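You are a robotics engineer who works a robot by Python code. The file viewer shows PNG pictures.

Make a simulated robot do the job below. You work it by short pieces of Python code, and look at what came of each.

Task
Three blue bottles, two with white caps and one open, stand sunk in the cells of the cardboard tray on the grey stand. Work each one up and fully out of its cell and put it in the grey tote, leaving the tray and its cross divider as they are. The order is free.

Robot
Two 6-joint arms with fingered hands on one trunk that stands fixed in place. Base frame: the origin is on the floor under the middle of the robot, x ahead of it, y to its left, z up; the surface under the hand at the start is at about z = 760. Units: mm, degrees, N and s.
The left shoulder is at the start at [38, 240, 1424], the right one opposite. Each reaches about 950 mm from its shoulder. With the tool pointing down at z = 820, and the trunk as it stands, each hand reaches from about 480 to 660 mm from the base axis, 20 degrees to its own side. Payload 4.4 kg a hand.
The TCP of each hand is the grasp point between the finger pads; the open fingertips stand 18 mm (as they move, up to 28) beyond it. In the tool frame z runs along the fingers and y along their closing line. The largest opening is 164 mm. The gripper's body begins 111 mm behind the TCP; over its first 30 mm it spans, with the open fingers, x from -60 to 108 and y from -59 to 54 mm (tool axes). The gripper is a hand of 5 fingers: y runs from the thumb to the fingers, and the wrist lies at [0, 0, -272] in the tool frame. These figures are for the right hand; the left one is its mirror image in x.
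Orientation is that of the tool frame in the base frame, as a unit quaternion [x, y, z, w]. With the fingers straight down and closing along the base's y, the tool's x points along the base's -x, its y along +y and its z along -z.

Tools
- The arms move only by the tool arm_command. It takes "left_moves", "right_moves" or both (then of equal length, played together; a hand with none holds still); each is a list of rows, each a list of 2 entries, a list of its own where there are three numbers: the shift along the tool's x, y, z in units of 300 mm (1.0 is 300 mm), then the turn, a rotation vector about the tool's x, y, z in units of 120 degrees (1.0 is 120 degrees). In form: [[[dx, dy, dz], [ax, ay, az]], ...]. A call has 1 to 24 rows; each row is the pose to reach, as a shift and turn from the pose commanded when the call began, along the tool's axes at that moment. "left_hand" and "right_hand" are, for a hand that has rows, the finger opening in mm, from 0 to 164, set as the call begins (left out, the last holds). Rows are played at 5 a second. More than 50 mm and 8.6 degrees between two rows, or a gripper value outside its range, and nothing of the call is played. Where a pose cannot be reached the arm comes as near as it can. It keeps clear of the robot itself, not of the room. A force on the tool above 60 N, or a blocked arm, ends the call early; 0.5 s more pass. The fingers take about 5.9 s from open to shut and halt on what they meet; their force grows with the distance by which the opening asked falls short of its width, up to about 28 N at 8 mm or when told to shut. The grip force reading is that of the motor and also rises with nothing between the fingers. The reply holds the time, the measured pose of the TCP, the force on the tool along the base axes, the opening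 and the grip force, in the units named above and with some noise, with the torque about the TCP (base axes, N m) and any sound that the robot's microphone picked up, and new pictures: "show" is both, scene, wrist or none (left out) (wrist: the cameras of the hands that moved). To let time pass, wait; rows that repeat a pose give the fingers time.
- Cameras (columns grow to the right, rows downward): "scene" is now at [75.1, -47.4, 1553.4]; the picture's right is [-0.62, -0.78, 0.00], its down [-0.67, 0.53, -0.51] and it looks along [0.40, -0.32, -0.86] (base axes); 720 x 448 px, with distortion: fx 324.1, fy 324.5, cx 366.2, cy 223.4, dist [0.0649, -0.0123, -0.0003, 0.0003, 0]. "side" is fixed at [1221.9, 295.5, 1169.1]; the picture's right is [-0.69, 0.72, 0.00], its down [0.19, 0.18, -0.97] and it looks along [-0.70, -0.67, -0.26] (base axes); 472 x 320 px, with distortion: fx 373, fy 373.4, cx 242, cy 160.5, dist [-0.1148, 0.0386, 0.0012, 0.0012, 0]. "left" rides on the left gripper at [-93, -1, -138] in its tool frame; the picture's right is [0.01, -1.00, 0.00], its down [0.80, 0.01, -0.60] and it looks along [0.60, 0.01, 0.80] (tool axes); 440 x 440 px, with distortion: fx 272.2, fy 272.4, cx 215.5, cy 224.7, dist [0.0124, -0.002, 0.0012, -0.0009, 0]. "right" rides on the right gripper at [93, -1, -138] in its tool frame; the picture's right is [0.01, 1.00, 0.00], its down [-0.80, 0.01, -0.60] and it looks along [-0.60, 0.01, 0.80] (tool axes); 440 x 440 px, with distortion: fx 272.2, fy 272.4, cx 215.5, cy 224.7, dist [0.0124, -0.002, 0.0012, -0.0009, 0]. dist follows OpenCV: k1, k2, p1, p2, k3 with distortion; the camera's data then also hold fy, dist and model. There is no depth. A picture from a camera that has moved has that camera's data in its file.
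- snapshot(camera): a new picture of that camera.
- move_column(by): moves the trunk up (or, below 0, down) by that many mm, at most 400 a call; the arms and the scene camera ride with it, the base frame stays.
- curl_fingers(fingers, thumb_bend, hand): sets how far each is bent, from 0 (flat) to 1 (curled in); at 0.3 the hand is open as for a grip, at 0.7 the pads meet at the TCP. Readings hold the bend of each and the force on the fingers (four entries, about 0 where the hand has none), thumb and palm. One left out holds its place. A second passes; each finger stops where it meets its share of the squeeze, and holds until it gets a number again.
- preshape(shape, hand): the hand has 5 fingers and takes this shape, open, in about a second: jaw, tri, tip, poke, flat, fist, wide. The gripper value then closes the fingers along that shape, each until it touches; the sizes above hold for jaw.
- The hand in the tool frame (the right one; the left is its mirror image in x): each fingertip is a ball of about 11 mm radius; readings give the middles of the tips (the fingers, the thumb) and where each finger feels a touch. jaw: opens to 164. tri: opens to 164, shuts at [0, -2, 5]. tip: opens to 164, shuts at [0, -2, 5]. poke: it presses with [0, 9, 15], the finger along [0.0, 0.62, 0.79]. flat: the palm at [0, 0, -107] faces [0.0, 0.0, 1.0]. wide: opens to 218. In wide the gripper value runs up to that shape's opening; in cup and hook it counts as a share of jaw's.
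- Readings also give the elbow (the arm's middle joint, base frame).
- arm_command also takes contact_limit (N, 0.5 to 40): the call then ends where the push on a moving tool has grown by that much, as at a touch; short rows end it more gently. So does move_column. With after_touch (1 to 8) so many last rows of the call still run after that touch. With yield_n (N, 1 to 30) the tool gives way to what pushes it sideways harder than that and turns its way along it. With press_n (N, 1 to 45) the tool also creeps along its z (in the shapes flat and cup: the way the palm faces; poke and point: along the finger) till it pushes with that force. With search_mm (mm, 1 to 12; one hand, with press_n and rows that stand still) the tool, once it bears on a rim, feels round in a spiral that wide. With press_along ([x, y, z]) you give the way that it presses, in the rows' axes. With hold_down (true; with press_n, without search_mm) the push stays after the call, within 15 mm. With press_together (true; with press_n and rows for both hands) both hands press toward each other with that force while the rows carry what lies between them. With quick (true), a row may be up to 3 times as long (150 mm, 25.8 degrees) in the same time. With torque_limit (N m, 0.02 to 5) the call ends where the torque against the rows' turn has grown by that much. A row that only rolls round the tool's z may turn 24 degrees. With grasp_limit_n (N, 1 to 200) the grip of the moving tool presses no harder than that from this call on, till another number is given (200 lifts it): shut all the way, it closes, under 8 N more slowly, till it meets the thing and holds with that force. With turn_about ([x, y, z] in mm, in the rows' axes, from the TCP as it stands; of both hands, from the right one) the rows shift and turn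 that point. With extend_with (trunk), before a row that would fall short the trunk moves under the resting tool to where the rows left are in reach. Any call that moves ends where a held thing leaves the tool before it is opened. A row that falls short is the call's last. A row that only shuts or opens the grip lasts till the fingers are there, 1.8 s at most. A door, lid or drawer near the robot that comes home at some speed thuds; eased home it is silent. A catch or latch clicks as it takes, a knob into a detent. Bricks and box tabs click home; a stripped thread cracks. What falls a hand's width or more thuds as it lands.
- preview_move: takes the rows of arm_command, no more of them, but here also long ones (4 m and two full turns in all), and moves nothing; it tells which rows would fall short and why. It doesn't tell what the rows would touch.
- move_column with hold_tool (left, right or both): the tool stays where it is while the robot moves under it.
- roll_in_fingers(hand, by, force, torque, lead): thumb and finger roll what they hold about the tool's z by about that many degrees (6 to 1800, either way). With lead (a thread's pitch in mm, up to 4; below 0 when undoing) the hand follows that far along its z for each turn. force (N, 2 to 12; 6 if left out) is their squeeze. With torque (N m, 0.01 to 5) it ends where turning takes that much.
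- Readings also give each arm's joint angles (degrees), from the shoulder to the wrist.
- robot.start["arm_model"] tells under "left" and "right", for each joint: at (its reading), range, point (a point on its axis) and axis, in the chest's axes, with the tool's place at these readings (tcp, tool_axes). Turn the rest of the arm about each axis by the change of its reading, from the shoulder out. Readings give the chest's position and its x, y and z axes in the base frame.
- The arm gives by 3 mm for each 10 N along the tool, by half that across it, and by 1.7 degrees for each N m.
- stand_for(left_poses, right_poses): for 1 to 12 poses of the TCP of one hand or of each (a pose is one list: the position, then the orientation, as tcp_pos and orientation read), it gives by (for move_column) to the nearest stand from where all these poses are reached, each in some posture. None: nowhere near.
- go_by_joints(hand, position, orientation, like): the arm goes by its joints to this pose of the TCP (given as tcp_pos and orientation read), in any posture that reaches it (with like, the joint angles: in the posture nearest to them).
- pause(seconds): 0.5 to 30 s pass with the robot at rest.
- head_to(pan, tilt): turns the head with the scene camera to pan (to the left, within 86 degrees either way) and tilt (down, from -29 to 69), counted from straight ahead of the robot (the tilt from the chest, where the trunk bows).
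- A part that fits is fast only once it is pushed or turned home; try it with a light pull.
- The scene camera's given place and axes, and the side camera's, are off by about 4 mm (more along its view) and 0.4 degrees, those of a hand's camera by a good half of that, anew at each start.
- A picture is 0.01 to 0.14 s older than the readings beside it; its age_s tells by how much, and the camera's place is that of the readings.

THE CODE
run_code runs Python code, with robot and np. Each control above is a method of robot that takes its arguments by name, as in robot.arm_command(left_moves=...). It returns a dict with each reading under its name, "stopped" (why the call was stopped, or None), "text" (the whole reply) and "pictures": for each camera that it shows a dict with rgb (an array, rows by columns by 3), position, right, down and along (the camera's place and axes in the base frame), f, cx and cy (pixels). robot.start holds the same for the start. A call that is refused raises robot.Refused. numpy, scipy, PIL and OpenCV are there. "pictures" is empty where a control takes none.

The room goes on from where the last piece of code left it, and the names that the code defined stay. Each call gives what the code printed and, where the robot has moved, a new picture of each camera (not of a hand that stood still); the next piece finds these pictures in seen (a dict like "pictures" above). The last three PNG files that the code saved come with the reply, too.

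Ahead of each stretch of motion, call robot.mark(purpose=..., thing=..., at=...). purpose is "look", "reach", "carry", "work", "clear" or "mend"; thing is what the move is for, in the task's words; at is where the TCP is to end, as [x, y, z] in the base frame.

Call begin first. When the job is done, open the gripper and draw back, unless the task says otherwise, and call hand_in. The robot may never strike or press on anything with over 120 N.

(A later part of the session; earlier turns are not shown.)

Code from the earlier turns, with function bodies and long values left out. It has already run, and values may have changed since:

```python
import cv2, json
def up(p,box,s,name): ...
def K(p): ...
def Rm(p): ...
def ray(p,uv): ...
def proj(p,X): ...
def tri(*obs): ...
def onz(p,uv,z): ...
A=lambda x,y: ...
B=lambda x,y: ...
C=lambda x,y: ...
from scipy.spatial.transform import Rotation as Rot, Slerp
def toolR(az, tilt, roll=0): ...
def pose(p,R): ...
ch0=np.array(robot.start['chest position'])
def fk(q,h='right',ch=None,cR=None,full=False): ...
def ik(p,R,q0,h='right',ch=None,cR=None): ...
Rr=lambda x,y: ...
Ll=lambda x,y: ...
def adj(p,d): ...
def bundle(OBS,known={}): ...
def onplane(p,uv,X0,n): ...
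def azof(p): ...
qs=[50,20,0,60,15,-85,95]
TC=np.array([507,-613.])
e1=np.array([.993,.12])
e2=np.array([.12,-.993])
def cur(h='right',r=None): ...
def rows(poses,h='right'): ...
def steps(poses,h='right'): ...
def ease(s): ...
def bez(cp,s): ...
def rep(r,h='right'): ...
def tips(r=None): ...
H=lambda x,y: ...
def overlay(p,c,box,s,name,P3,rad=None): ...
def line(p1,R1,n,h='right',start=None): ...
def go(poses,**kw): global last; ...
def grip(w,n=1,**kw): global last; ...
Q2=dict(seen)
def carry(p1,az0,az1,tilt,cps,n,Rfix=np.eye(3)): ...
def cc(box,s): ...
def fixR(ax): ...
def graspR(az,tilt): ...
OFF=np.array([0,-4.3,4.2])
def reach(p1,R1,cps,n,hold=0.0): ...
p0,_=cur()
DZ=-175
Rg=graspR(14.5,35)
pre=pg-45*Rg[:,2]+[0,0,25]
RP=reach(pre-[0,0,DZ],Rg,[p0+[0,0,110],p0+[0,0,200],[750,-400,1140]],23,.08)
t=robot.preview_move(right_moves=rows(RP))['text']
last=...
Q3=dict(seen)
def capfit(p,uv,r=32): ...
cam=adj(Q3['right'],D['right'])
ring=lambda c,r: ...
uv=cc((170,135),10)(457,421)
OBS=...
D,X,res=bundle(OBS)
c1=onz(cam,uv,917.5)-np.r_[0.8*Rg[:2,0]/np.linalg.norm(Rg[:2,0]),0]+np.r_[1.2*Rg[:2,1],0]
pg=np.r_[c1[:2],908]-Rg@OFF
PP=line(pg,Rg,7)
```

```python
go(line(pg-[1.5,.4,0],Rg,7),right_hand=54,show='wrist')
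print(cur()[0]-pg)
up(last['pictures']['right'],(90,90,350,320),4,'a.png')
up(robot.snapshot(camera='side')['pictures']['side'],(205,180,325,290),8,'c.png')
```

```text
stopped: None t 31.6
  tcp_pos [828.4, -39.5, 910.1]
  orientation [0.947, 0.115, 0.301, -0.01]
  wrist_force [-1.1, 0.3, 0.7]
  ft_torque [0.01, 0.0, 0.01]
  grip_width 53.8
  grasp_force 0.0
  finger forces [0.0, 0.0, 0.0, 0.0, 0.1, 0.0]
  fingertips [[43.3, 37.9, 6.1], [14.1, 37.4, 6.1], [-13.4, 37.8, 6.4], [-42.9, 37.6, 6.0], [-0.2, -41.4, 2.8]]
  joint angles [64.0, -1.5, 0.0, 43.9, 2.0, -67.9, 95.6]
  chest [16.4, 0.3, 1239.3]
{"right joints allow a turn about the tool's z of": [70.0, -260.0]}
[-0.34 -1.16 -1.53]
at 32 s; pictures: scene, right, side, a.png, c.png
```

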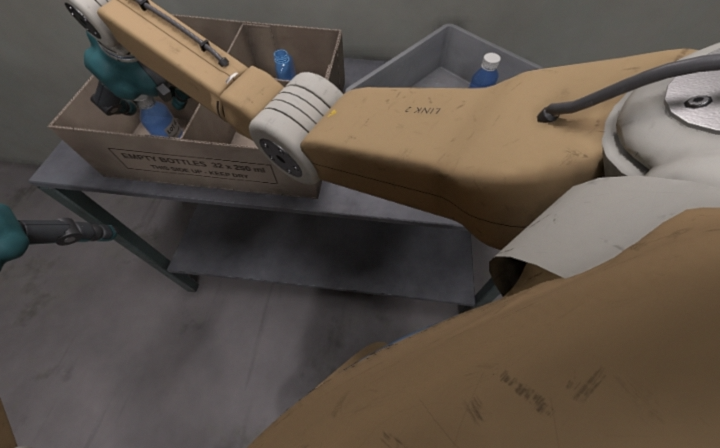

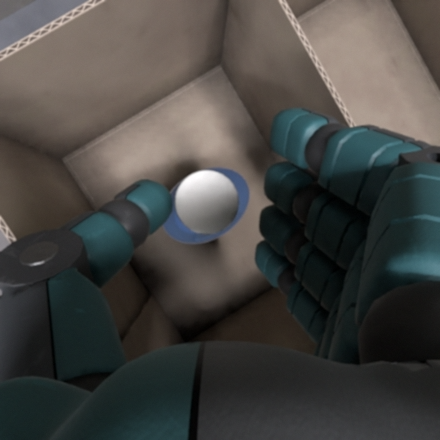

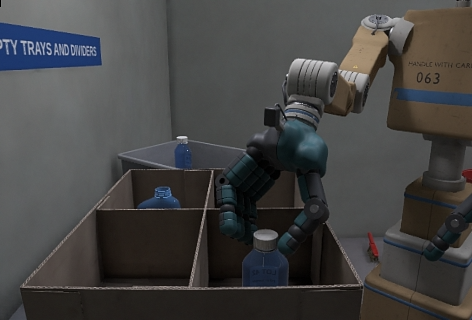

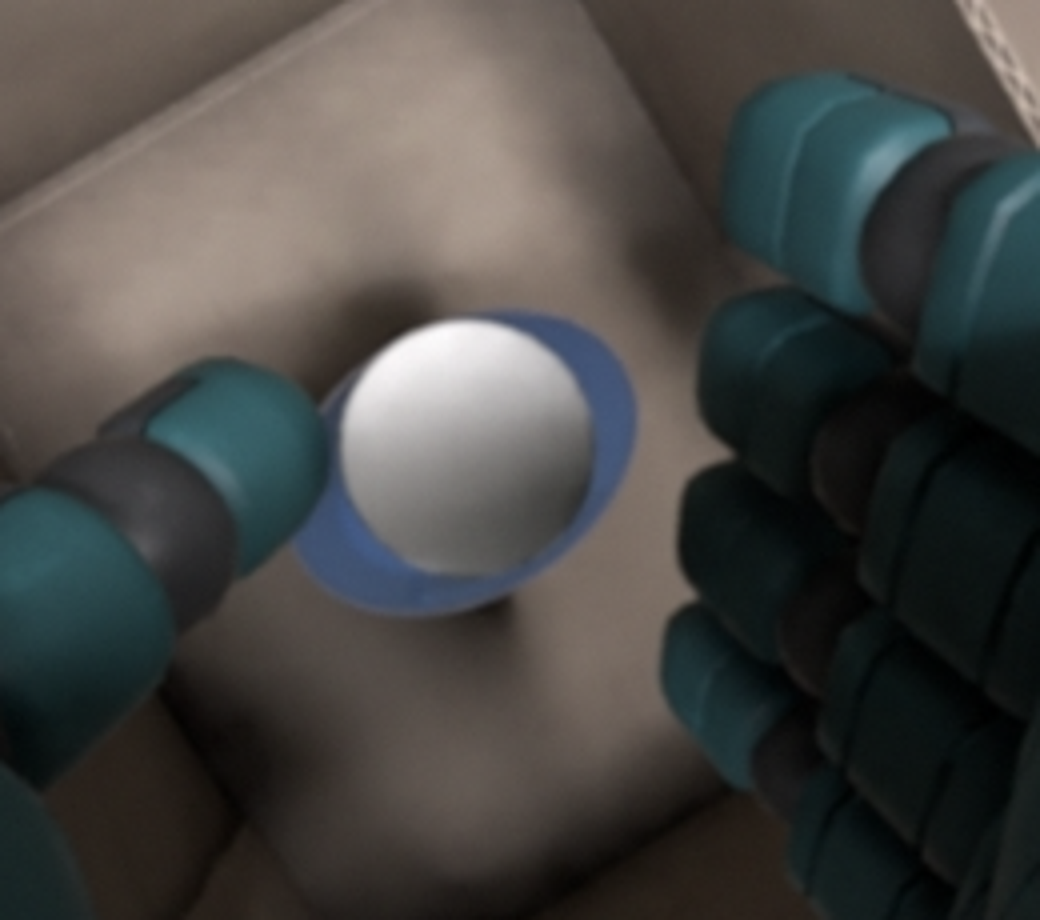

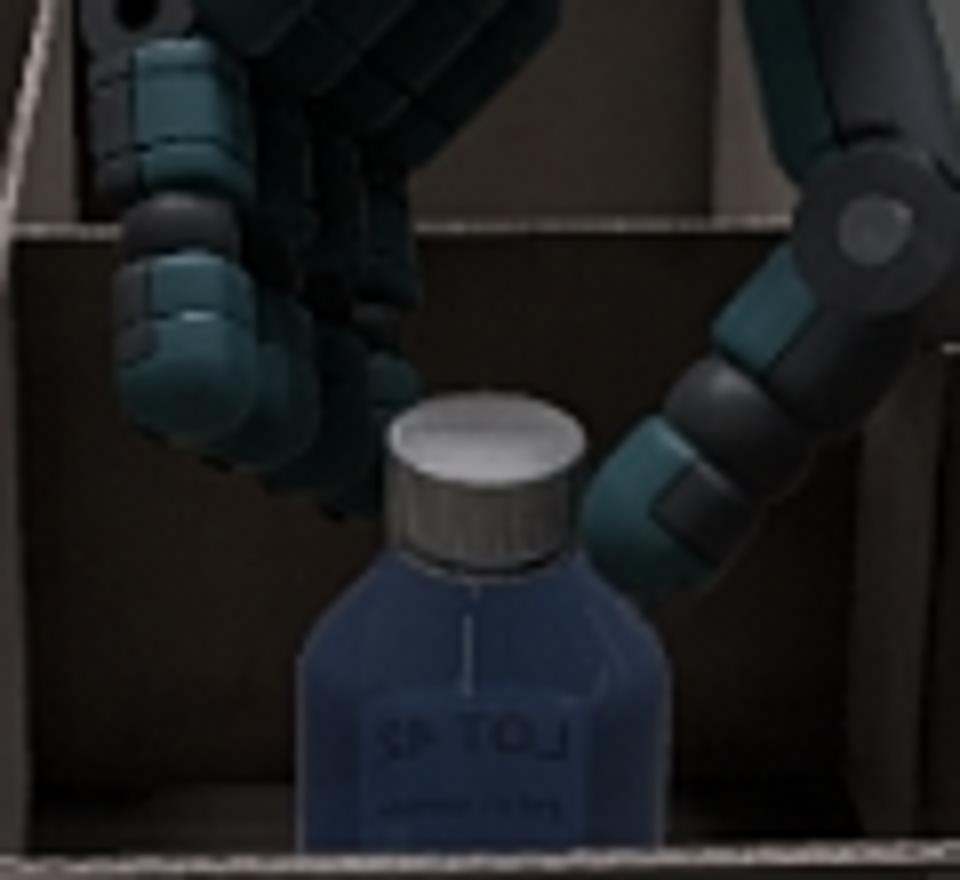

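```python
p0,R0=cur()
p1=p0-2*R0[:,1]+[.5,0,1]
go([(p1,R0)]*10,right_hand=0,grasp_limit_n=16,show='wrist')
up(last['pictures']['right'],(90,90,350,320),4,'a.png')
up(robot.snapshot(camera='side')['pictures']['side'],(205,180,325,290),8,'c.png')
```

```text
stopped: None t 34.6
  tcp_pos [829.1, -39.1, 911.1]
  orientation [0.947, 0.116, 0.301, -0.011]
  wrist_force [0.8, 1.3, 0.1]
  ft_torque [0.01, 0.04, 0.01]
  grip_width 30.2
  grasp_force 15.8
  finger forces [0.0, 4.6, 8.2, 0.0, 13.7, 0.1]
  fingertips [[42.2, 23.8, 5.7], [13.8, 24.2, 6.0], [-13.9, 24.9, 6.5], [-43.3, 23.5, 5.9], [0.8, -30.3, 2.4]]
  joint angles [63.8, -1.5, 0.0, 44.3, 2.0, -68.1, 95.6]
  chest [16.1, 0.2, 1239.4]
{'left_mean force': [-0.05, -0.01, 0.05], 'right_mean force': [-0.23, 0.08, 0.18], 'right_touch': [None, [11.4, 15.6, 2.5], [-9.4, 15.5, 8.0], None, [-2.0, -18.9, 2.9]], "right joints allow a turn about the tool's z of": [70.0, -260.0]}
at 35 s; pictures: scene, right, side, a.png, c.png
```

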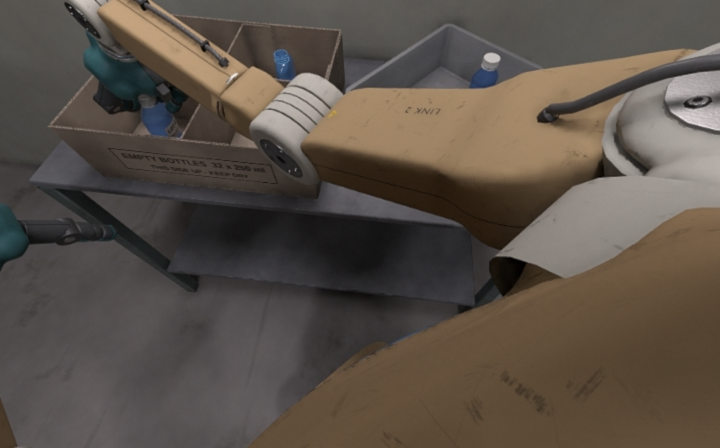

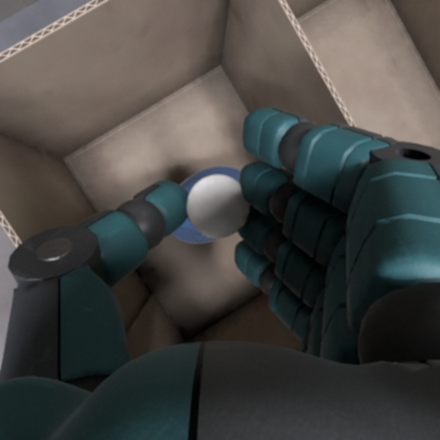

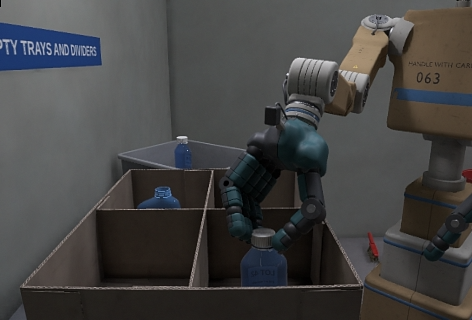

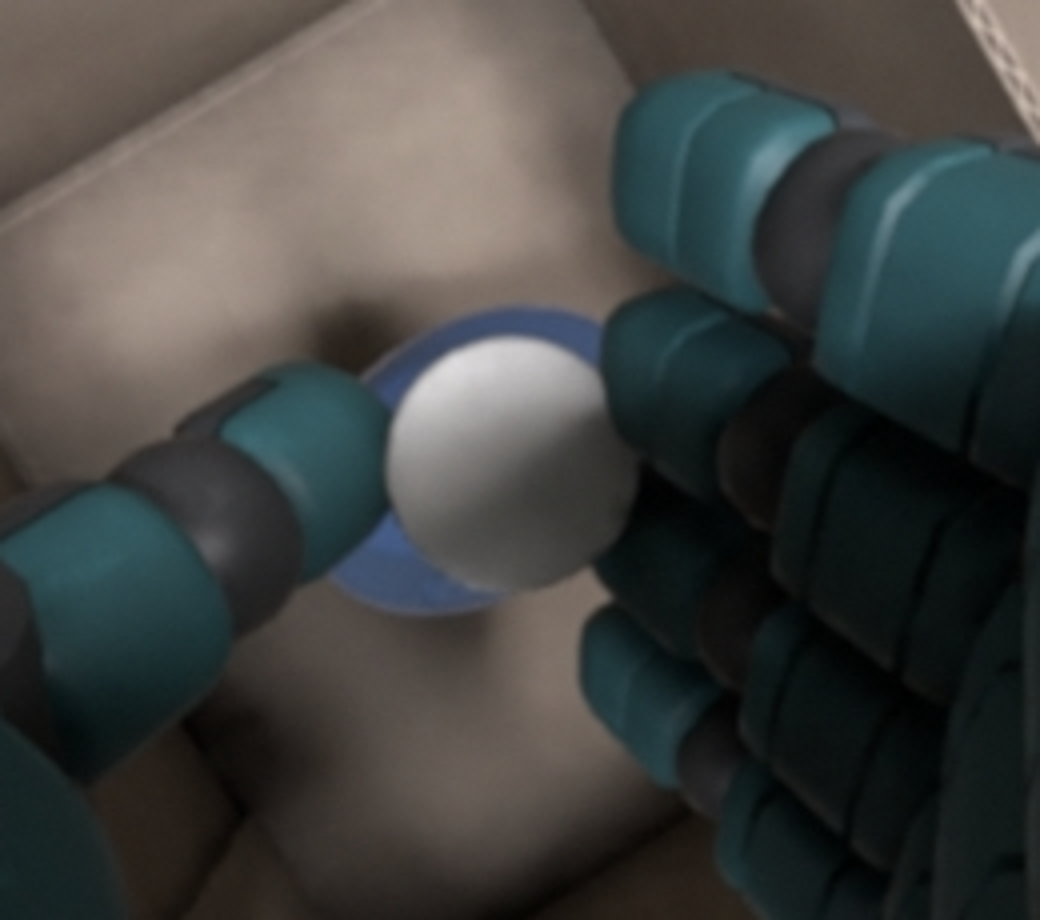

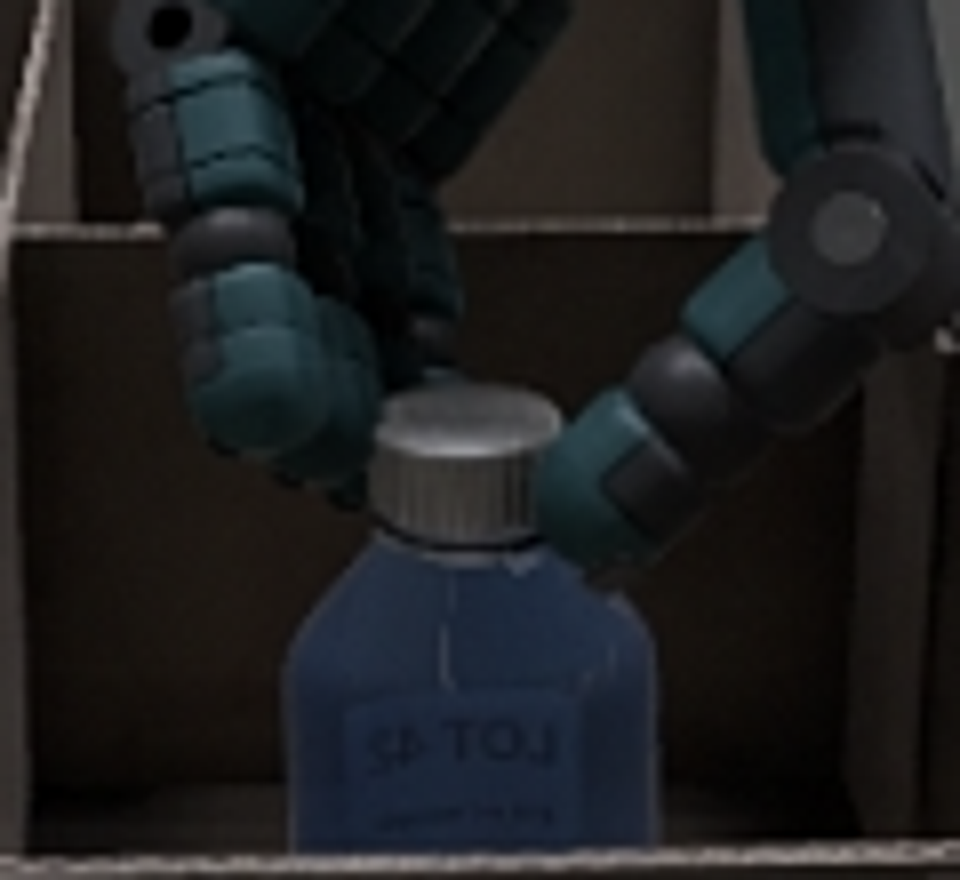

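```python
pG,RG=cur();zG=pG[2]
slot=np.r_[TC+62*e1+70*e2,zG];print(slot)
robot.mark(purpose='carry',thing='far blue bottle with white cap',at=[float(x) for x in slot])
go(line(pG+[0,0,182],RG,9),show='wrist')
up(last['pictures']['right'],(90,90,350,320),4,'a.png')
S1=robot.snapshot(camera='side')['pictures']['side'];S2=robot.snapshot(camera='scene')['pictures']['scene']
up(S1,(200,90,340,230),7,'c.png');up(S2,(50,0,170,110),8,'b.png')
```

```text
[ 576.97 -675.07  911.1 ]
stopped: None t 37.5
  tcp_pos [827.0, -40.4, 1091.6]
  orientation [0.947, 0.116, 0.3, -0.01]
  wrist_force [-0.2, 0.7, 0.5]
  ft_torque [0.02, 0.01, -0.01]
  grip_width 30.2
  grasp_force 16.5
  finger forces [0.0, 4.4, 8.8, 0.0, 13.4, 0.0]
  fingertips [[42.2, 23.8, 5.7], [13.8, 24.2, 6.0], [-13.9, 24.9, 6.5], [-43.3, 23.5, 5.9], [0.8, -30.3, 2.4]]
  joint angles [77.1, 3.3, 0.0, 49.8, 7.8, -86.4, 96.6]
  chest [16.6, 0.3, 1239.3]
{'right_touch': [None, [10.7, 15.3, 3.5], [-9.7, 15.7, 8.3], None, [-2.3, -19.3, 3.6]], "right joints allow a turn about the tool's z of": [70.0, -260.0]}
at 38 s; pictures: scene, right, side, a.png, c.png, b.png
```

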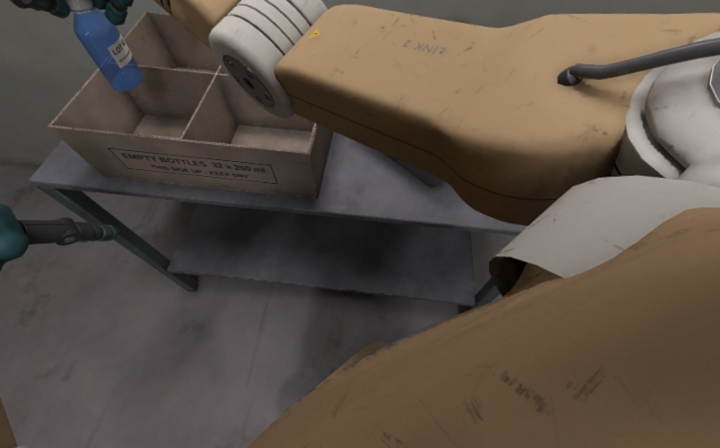

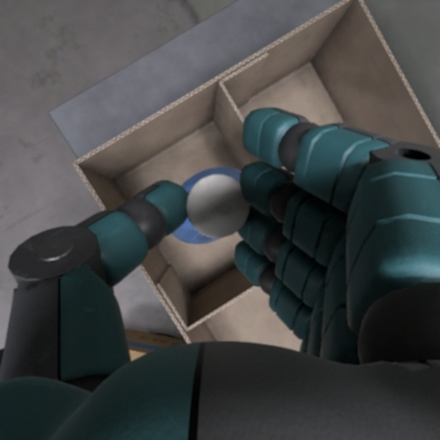

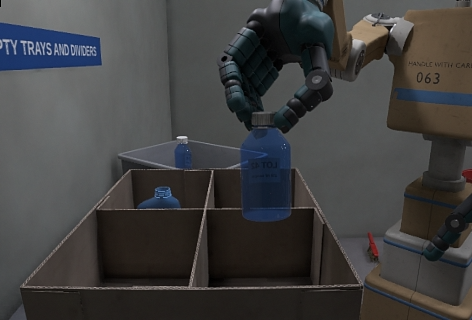

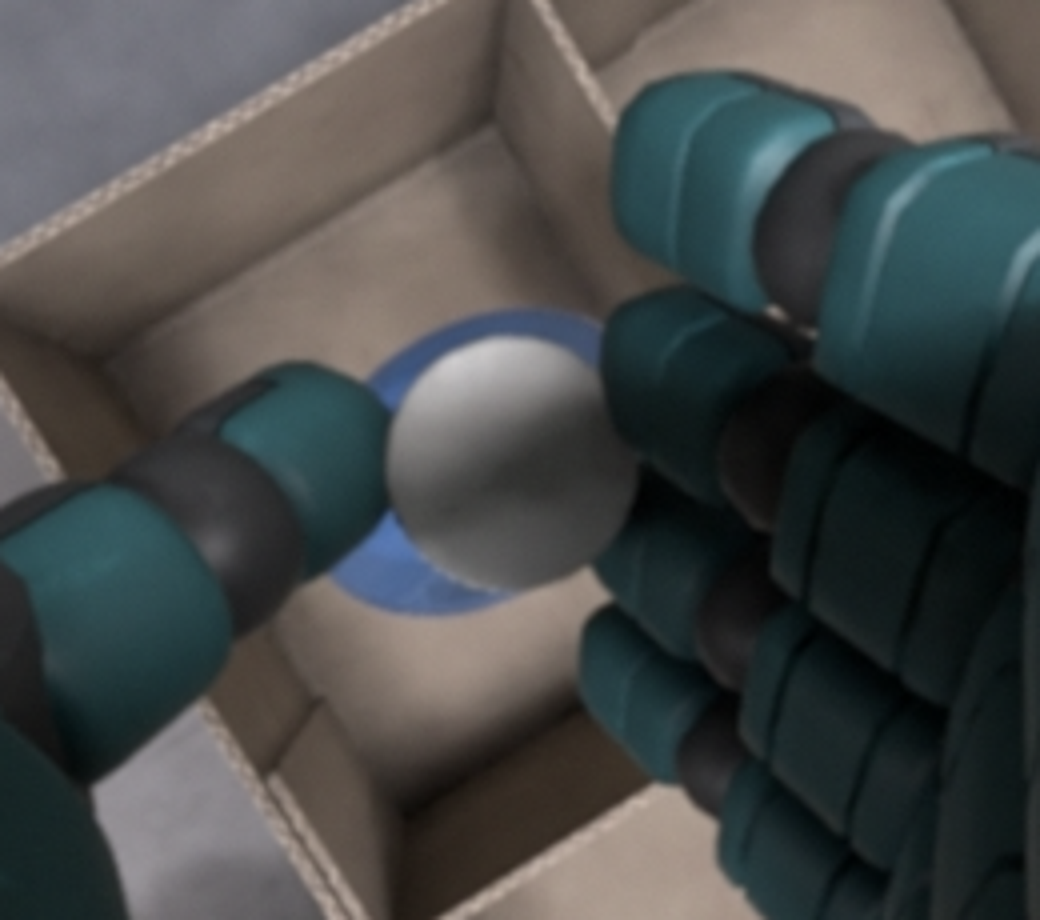

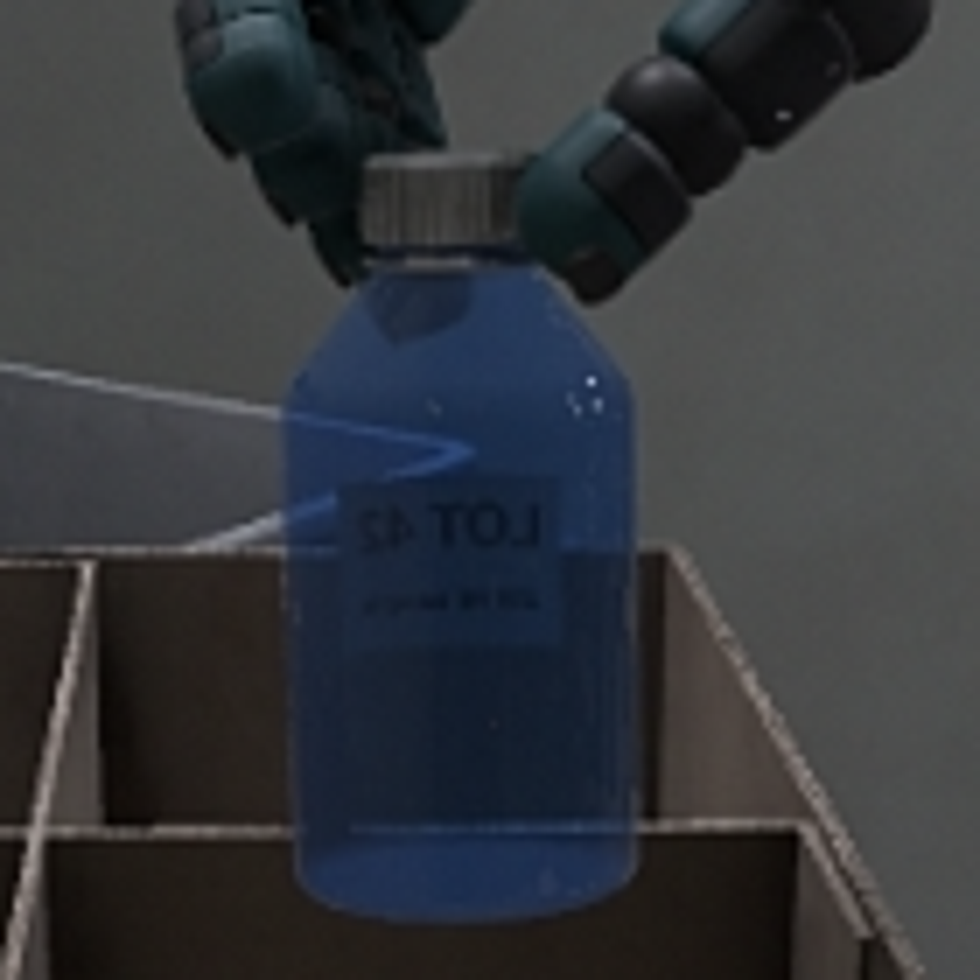

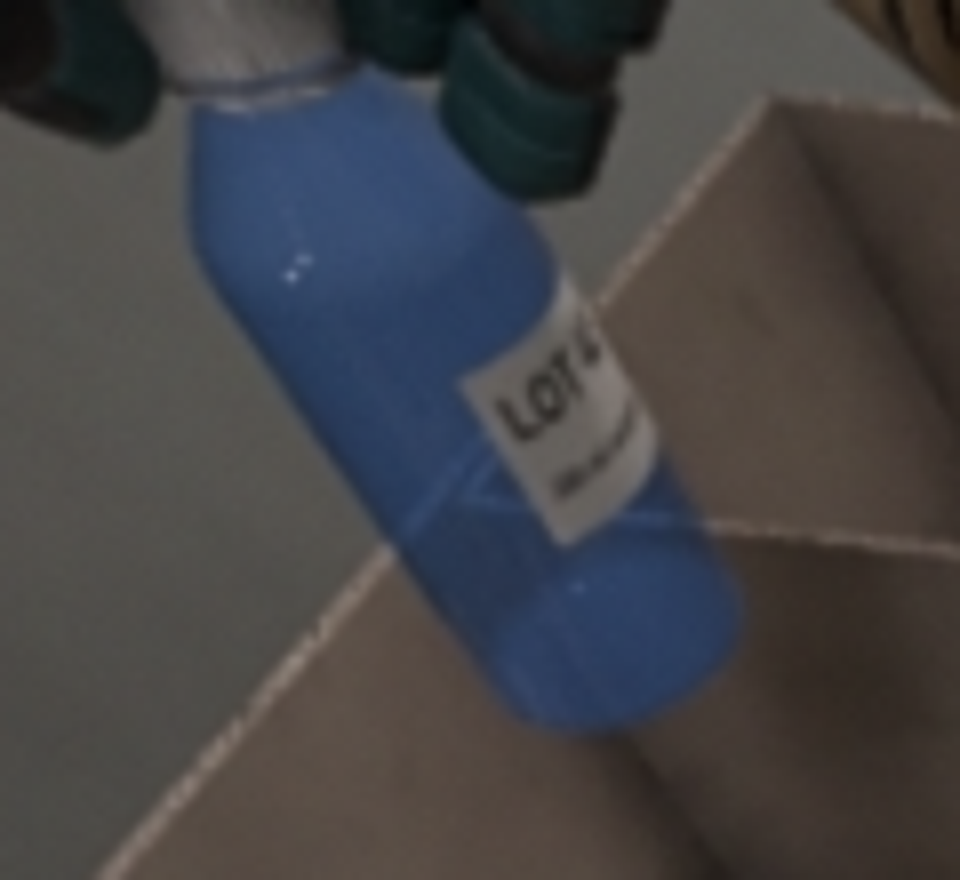

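```python
sA=adj(S2,D['scene']);dA=adj(S1,D['side'])
top,e_1=tri((sA,cc((50,0),8)(265,70)),(dA,cc((200,90),7)(456,250)))
bot,e_2=tri((sA,cc((50,0),8)(614,640)),(dA,cc((200,90),7)(467,880)))
ax=(top-bot)/np.linalg.norm(top-bot);lean=np.degrees(np.arccos(ax[2]));print(top,bot,e_1,e_2,ax,lean)
slot=np.r_[TC+60*e1+45*e2,zG]
Rz=Rot.from_euler('z',-51,degrees=True).as_matrix()
CP=carry(slot+[0,0,15],14.5,-36.5,35,[[640,-330,1095],[565,-635,1150]],23,fixR(Rz@ax))
for p,R in CP: print(p,(p[:2]-TC)@e1//1,(p[:2]-TC)@e2//1,'bottom',(p[2]-145)//1)
print(steps(CP),robot.preview_move(right_moves=rows(CP))['text'])
```

```text
[ 827.2  -39.9 1078.6] [835.2 -28.7 950.6] [1.3, 1.3] [0.1, 0.1] [-0.06 -0.09  0.99] 6.137379659610692
[ 822.8   -46.93 1091.69] 381.0 -525.0 bottom 946.0
[ 812.74  -62.86 1091.96] 369.0 -510.0 bottom 946.0
[ 797.09  -88.38 1092.58] 351.0 -487.0 bottom 947.0
[ 777.44 -121.82 1093.64] 327.0 -456.0 bottom 948.0
[ 758.48 -155.65 1094.9 ] 304.0 -424.0 bottom 949.0
[ 740.19 -189.85 1096.26] 282.0 -393.0 bottom 951.0
[ 722.57 -224.39 1097.59] 260.0 -361.0 bottom 952.0
[ 705.59 -259.27 1098.77] 239.0 -328.0 bottom 953.0
[ 689.26 -294.46 1099.62] 219.0 -295.0 bottom 954.0
[ 673.58 -329.95 1099.97] 199.0 -262.0 bottom 954.0
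[ 658.54 -365.72 1099.58] 180.0 -228.0 bottom 954.0
[ 644.17 -401.73 1098.14] 161.0 -194.0 bottom 953.0
[ 630.5  -437.93 1095.25] 143.0 -160.0 bottom 950.0
[ 617.59 -474.19 1090.35] 126.0 -125.0 bottom 945.0
[ 605.58 -510.26 1082.64] 110.0 -91.0 bottom 937.0
[ 594.67 -545.61 1071.02] 95.0 -57.0 bottom 926.0
[ 585.25 -579.1  1053.95] 81.0 -25.0 bottom 908.0
[ 577.94 -608.58 1029.95] 70.0 4.0 bottom 884.0
[ 573.37 -631.08  998.82] 63.0 25.0 bottom 853.0
[ 571.73 -643.02  969.35] 60.0 37.0 bottom 824.0
[ 571.56 -648.13  946.65] 59.0 42.0 bottom 801.0
[ 571.81 -649.99  932.11] 59.0 44.0 bottom 787.0
[ 571.98 -650.48  926.1 ] 60.0 45.0 bottom 781.0
(np.float64(38.804528309363626), np.float64(2.644836692464709)) every row is in reach
right fingertips at the last pose, as now bent (base frame): [[589.0, -690.0, 943.0], [568.0, -676.0, 928.0], [548.0, -662.0, 914.0], [527.0, -648.0, 900.0], [589.0, -625.0, 919.0]]
at 38 s; pictures: scene, side
```

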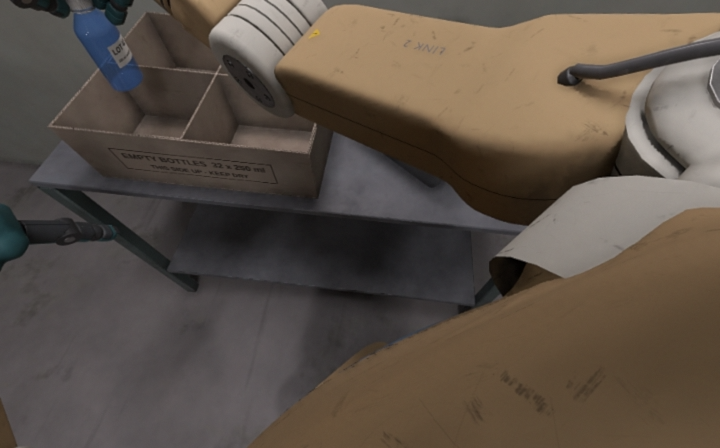

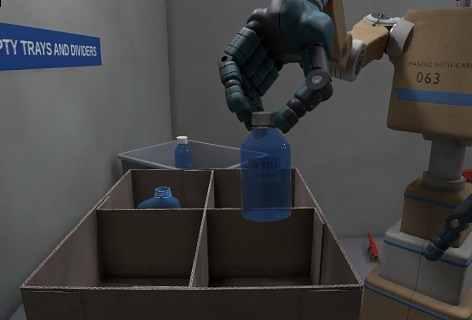

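```python
ax=np.array([-.05,-.083,1]);ax/=np.linalg.norm(ax)
CP=carry(slot+[0,0,15],14.5,-36.5,35,[[640,-330,1095],[565,-635,1150]],23,fixR(Rz@ax))
go(CP,show='wrist')
S1=robot.snapshot(camera='side')['pictures']['side'];S2=robot.snapshot(camera='scene')['pictures']['scene']
up(S1,(135,100,225,190),10,'c.png');up(S2,(390,10,520,120),8,'b.png')
```

```text
stopped: None t 43.2
  tcp_pos [569.9, -648.2, 924.2]
  orientation [0.915, -0.296, 0.234, 0.139]
  wrist_force [-0.5, 0.4, -0.1]
  ft_torque [-0.03, 0.01, -0.01]
  grip_width 30.8
  grasp_force 17.0
  finger forces [0.1, 4.8, 9.8, 0.1, 14.7, 0.1]
  fingertips [[42.5, 23.2, 5.6], [13.4, 22.2, 6.3], [-13.9, 23.9, 6.1], [-43.2, 22.6, 6.4], [0.4, -29.5, 2.7]]
  joint angles [20.5, 58.5, 0.0, 87.6, 34.0, -86.7, 127.0]
  chest [12.1, -3.0, 1239.9]
{'right_touch': [None, [11.4, 15.3, 3.0], [-10.7, 15.6, 8.1], None, [-1.0, -19.2, 3.4]], "right joints allow a turn about the tool's z of": [40.0, -290.0]}
at 43 s; pictures: scene, right, side, c.png, b.png
```

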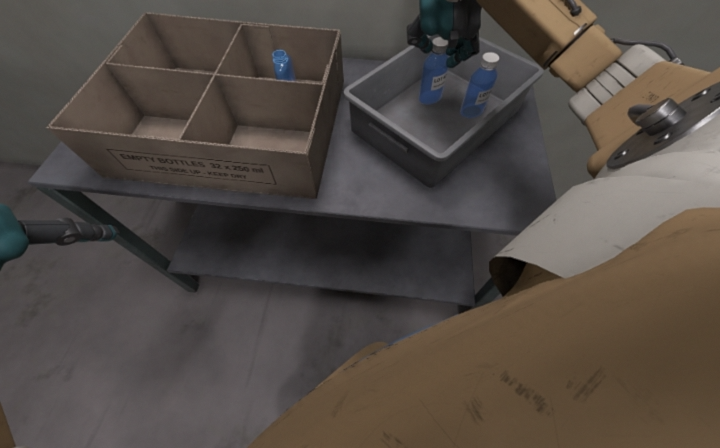

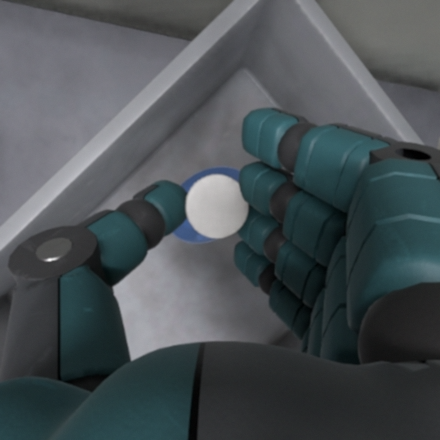

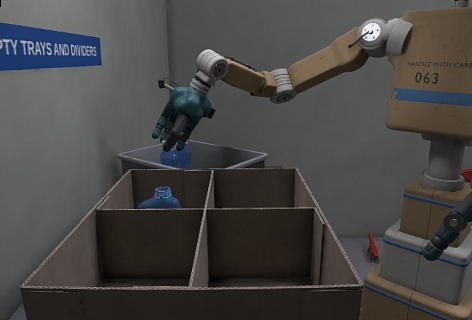

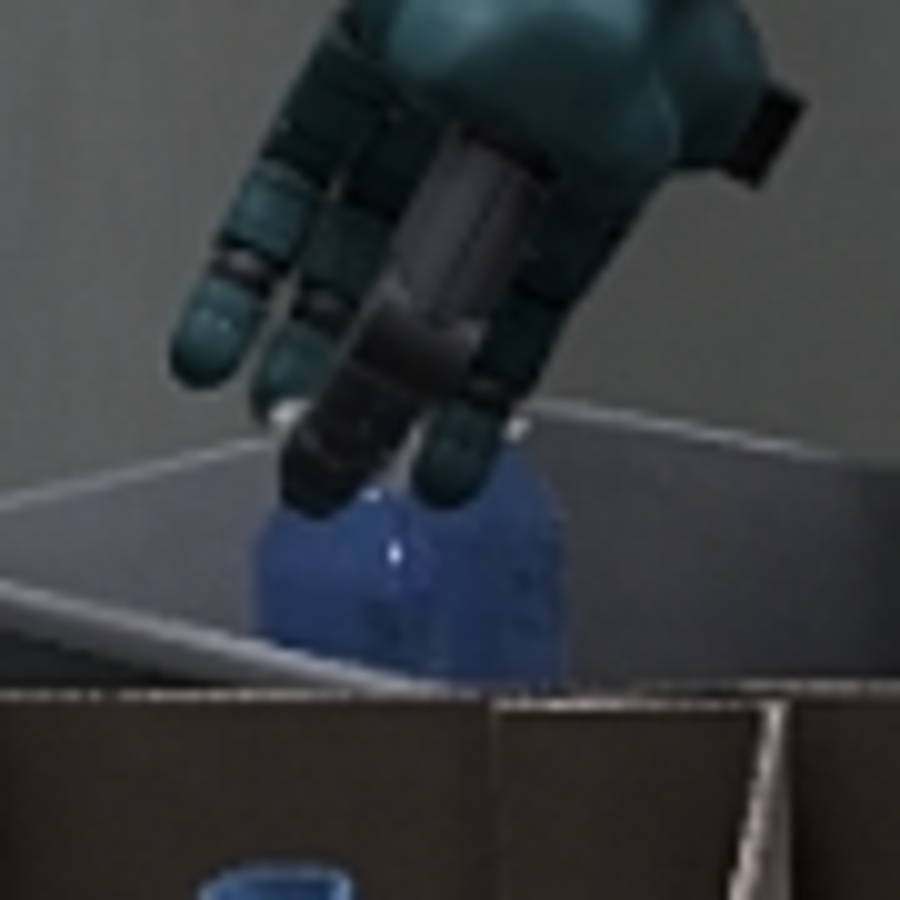

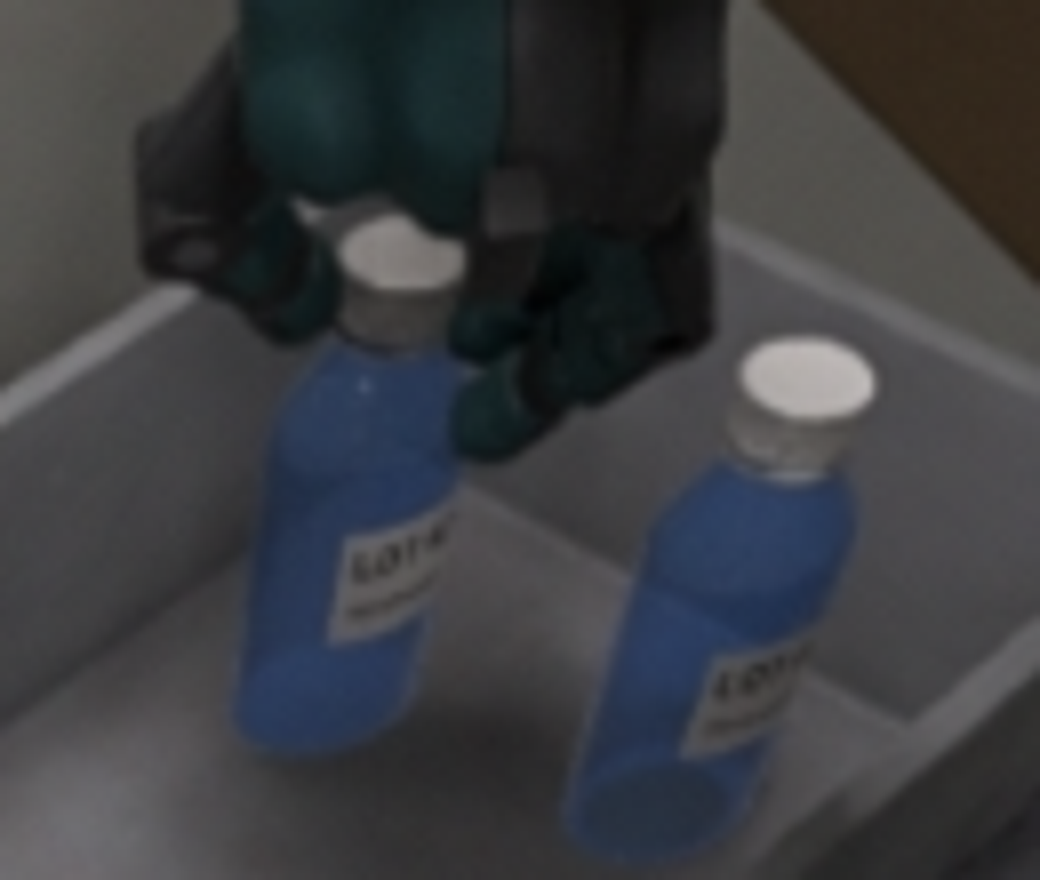

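```python
p0,R0=cur()
dzs=[3,7,10,12,14,16,18,20,22]
PP=[(p0+np.r_[-e2*7*min(1,d/7),-d],R0) for d in dzs]
go(PP,contact_limit=3,show='wrist')
S2=robot.snapshot(camera='scene')['pictures']['scene']
c=cur()[0]+cur()[1]@np.array([-1,0,4.2])
overlay(S2,'scene',(390,10,520,120),8,'b.png',ring([c[0],c[1],917],18.6)+ring([c[0],c[1],766],22))
```

```text
stopped: stopped in row 7 (right hand): the force on the tool changed by as much as was asked; the commanded pose now lies on the row's line, as far along as the tool got t 45.2
  tcp_pos [570.5, -641.2, 910.3]
  orientation [0.915, -0.296, 0.234, 0.139]
  wrist_force [-0.6, 0.0, 1.2]
  ft_torque [-0.01, -0.01, 0.01]
  grip_width 30.8
  grasp_force 16.2
  finger forces [0.0, 4.8, 10.1, 0.0, 15.2, 0.0]
  fingertips [[42.5, 23.2, 5.6], [13.4, 22.2, 6.3], [-13.9, 23.9, 6.1], [-43.2, 22.6, 6.4], [0.4, -29.5, 2.7]]
  joint angles [19.7, 56.9, 0.0, 88.2, 32.4, -86.2, 127.4]
  chest [11.7, -2.8, 1239.9]
{'right_touch': [None, [11.2, 15.4, 2.9], [-9.6, 16.3, 7.3], None, [-0.7, -18.5, 3.2]], "right joints allow a turn about the tool's z of": [40.0, -290.0], 'stopped in row 7 (right hand)': "the force on the tool changed by as much as was asked; the commanded pose now lies on the row's line, as far along as the tool got"}
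at 45 s; pictures: scene, right, side, b.png
```

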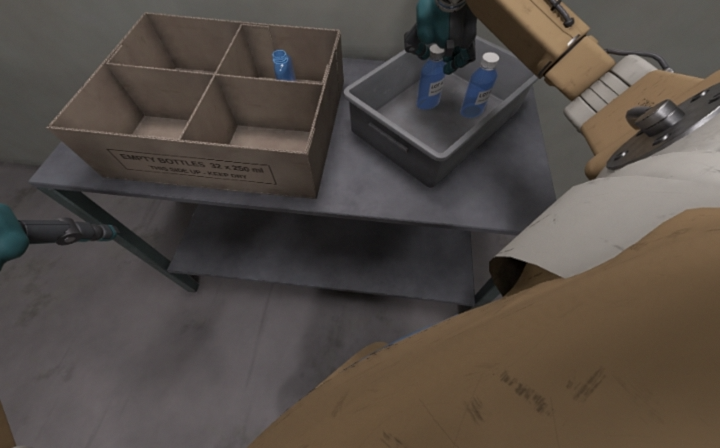

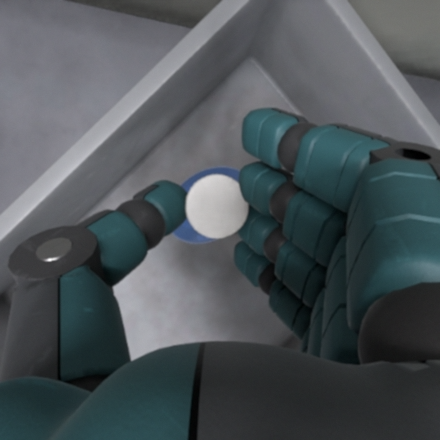

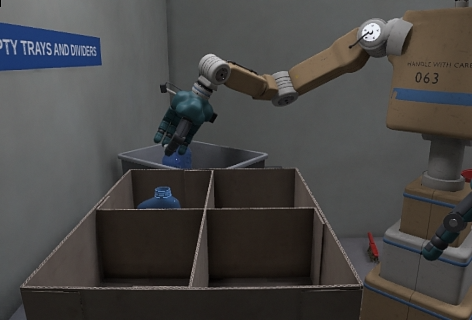

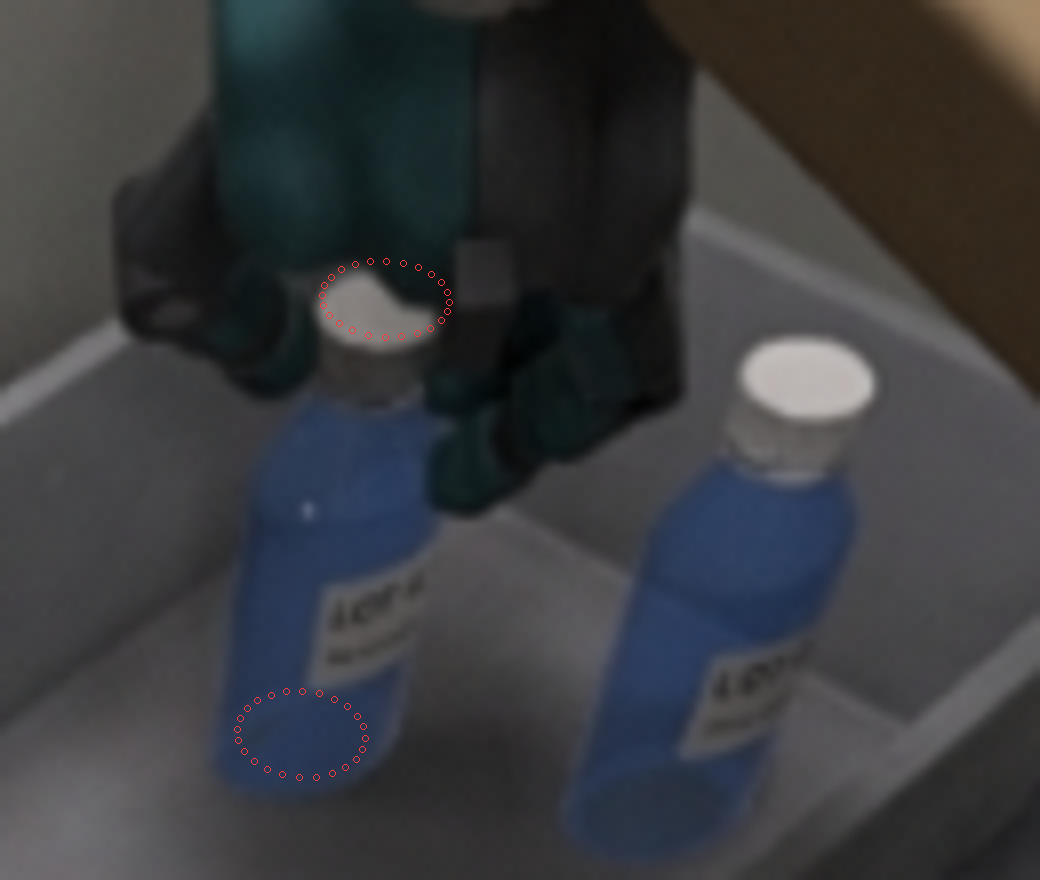

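```python
pS,RS=cur()
robot.mark(purpose='clear',thing='far blue bottle with white cap',at=[float(x) for x in pS+[0,0,80]])
grip(58,1,show='wrist')
OFF=np.array([-.5,-1.5,4.2])
Rg=graspR(-12,21);pg=np.array([802,-343.5,898.5])-Rg@OFF;pre=pg-45*Rg[:,2]+[0,0,25]
print(pg,pre,ik(pg,Rg,qs,ch=ch0+[5,0,DZ]))
p0,R0=cur()
RP=reach(pre,Rg,[p0+[0,0,80]-30*R0[:,2],p0+[0,0,150],pre+[-70,-70,70]],15,.15)
for p,R in RP: print(p)
print(steps(RP),robot.preview_move(right_moves=rows(RP+[(pg,Rg)]))['text'])
```

```text
stopped: None t 46.5
  tcp_pos [570.2, -640.5, 909.2]
  orientation [0.915, -0.296, 0.234, 0.139]
  wrist_force [-0.5, -0.7, -1.3]
  ft_torque [-0.02, 0.0, 0.01]
  grip_width 57.3
  grasp_force 0.1
  finger forces [0.1, 0.0, 0.0, 0.1, 0.0, 0.0]
  fingertips [[43.2, 40.9, 7.4], [14.8, 39.8, 6.4], [-14.7, 40.4, 7.5], [-42.7, 39.9, 7.2], [0.9, -42.9, 2.7]]
  joint angles [19.6, 56.9, 0.0, 88.2, 32.4, -86.2, 127.5]
  chest [11.9, -3.0, 1239.9]
{'left_mean force': [0.13, -0.08, -0.3], 'right_mean force': [-0.18, 0.01, 1.0], "right joints allow a turn about the tool's z of": [40.0, -290.0]}
[ 800.69 -344.51  902.67] [ 785.47 -338.71  969.62] (array([ 66.5,  20.7,   0. ,  28.9,  11.5, -76.1, 101.8]), 0.0)
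[ 569.48 -639.67  916.88]
[ 568.12 -637.7   935.57]
[ 568.21 -633.15  965.12]
[ 576.83 -618.37  999.43]
[ 595.48 -591.62 1019.76]
[ 617.33 -560.8  1028.21]
[ 639.76 -529.23 1030.34]
[ 662.26 -497.68 1028.63]
[ 684.75 -466.4  1024.1 ]
[ 707.26 -435.58 1017.12]
[ 729.81 -405.46 1007.68]
[ 752.45 -376.48  995.36]
[ 769.97 -355.48  983.22]
[ 780.97 -343.33  973.93]
[ 785.47 -338.71  969.62]
(np.float64(38.794707868040966), np.float64(2.5601417960197974)) every row is in reach
right fingertips at the last pose, as now bent (base frame): [[833.0, -394.0, 915.0], [807.0, -388.0, 905.0], [781.0, -383.0, 895.0], [755.0, -377.0, 884.0], [812.0, -304.0, 899.0]]
at 47 s; pictures: scene, right, side
```

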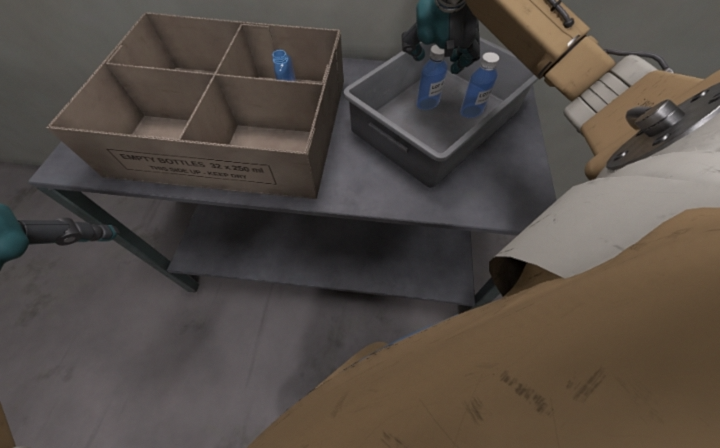

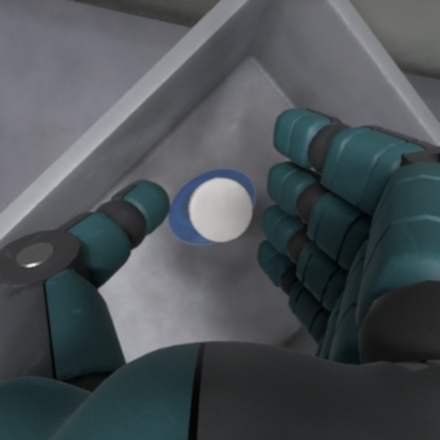

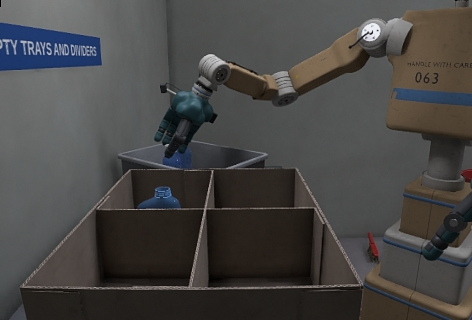

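```python
robot.mark(purpose='reach',thing='open blue bottle',at=[float(x) for x in pg])
go(RP,show='wrist')
Q4=last['pictures'];S1=robot.snapshot(camera='side')['pictures']['side']
overlay(Q4['right'],'right',(160,100,290,230),8,'a.png',ring(X['open'],16))
overlay(S1,'side',(125,140,205,220),11,'b.png',tips(),11)
```

```text
stopped: None t 50.0
  tcp_pos [785.3, -339.1, 971.3]
  orientation [0.977, -0.109, 0.176, 0.045]
  wrist_force [0.6, 0.1, -0.3]
  ft_torque [0.01, -0.03, 0.0]
  grip_width 57.3
  grasp_force 0.1
  finger forces [0.0, 0.0, 0.0, 0.0, 0.0, 0.0]
  fingertips [[43.2, 40.9, 7.4], [14.8, 39.8, 6.4], [-14.7, 40.4, 7.5], [-42.7, 39.9, 7.2], [0.9, -42.9, 2.7]]
  joint angles [64.1, 23.1, 0.0, 49.2, 13.0, -92.7, 104.1]
  chest [16.7, -1.5, 1239.5]
{"right joints allow a turn about the tool's z of": [60.0, -270.0]}
at 50 s; pictures: scene, right, side, a.png, b.png
```

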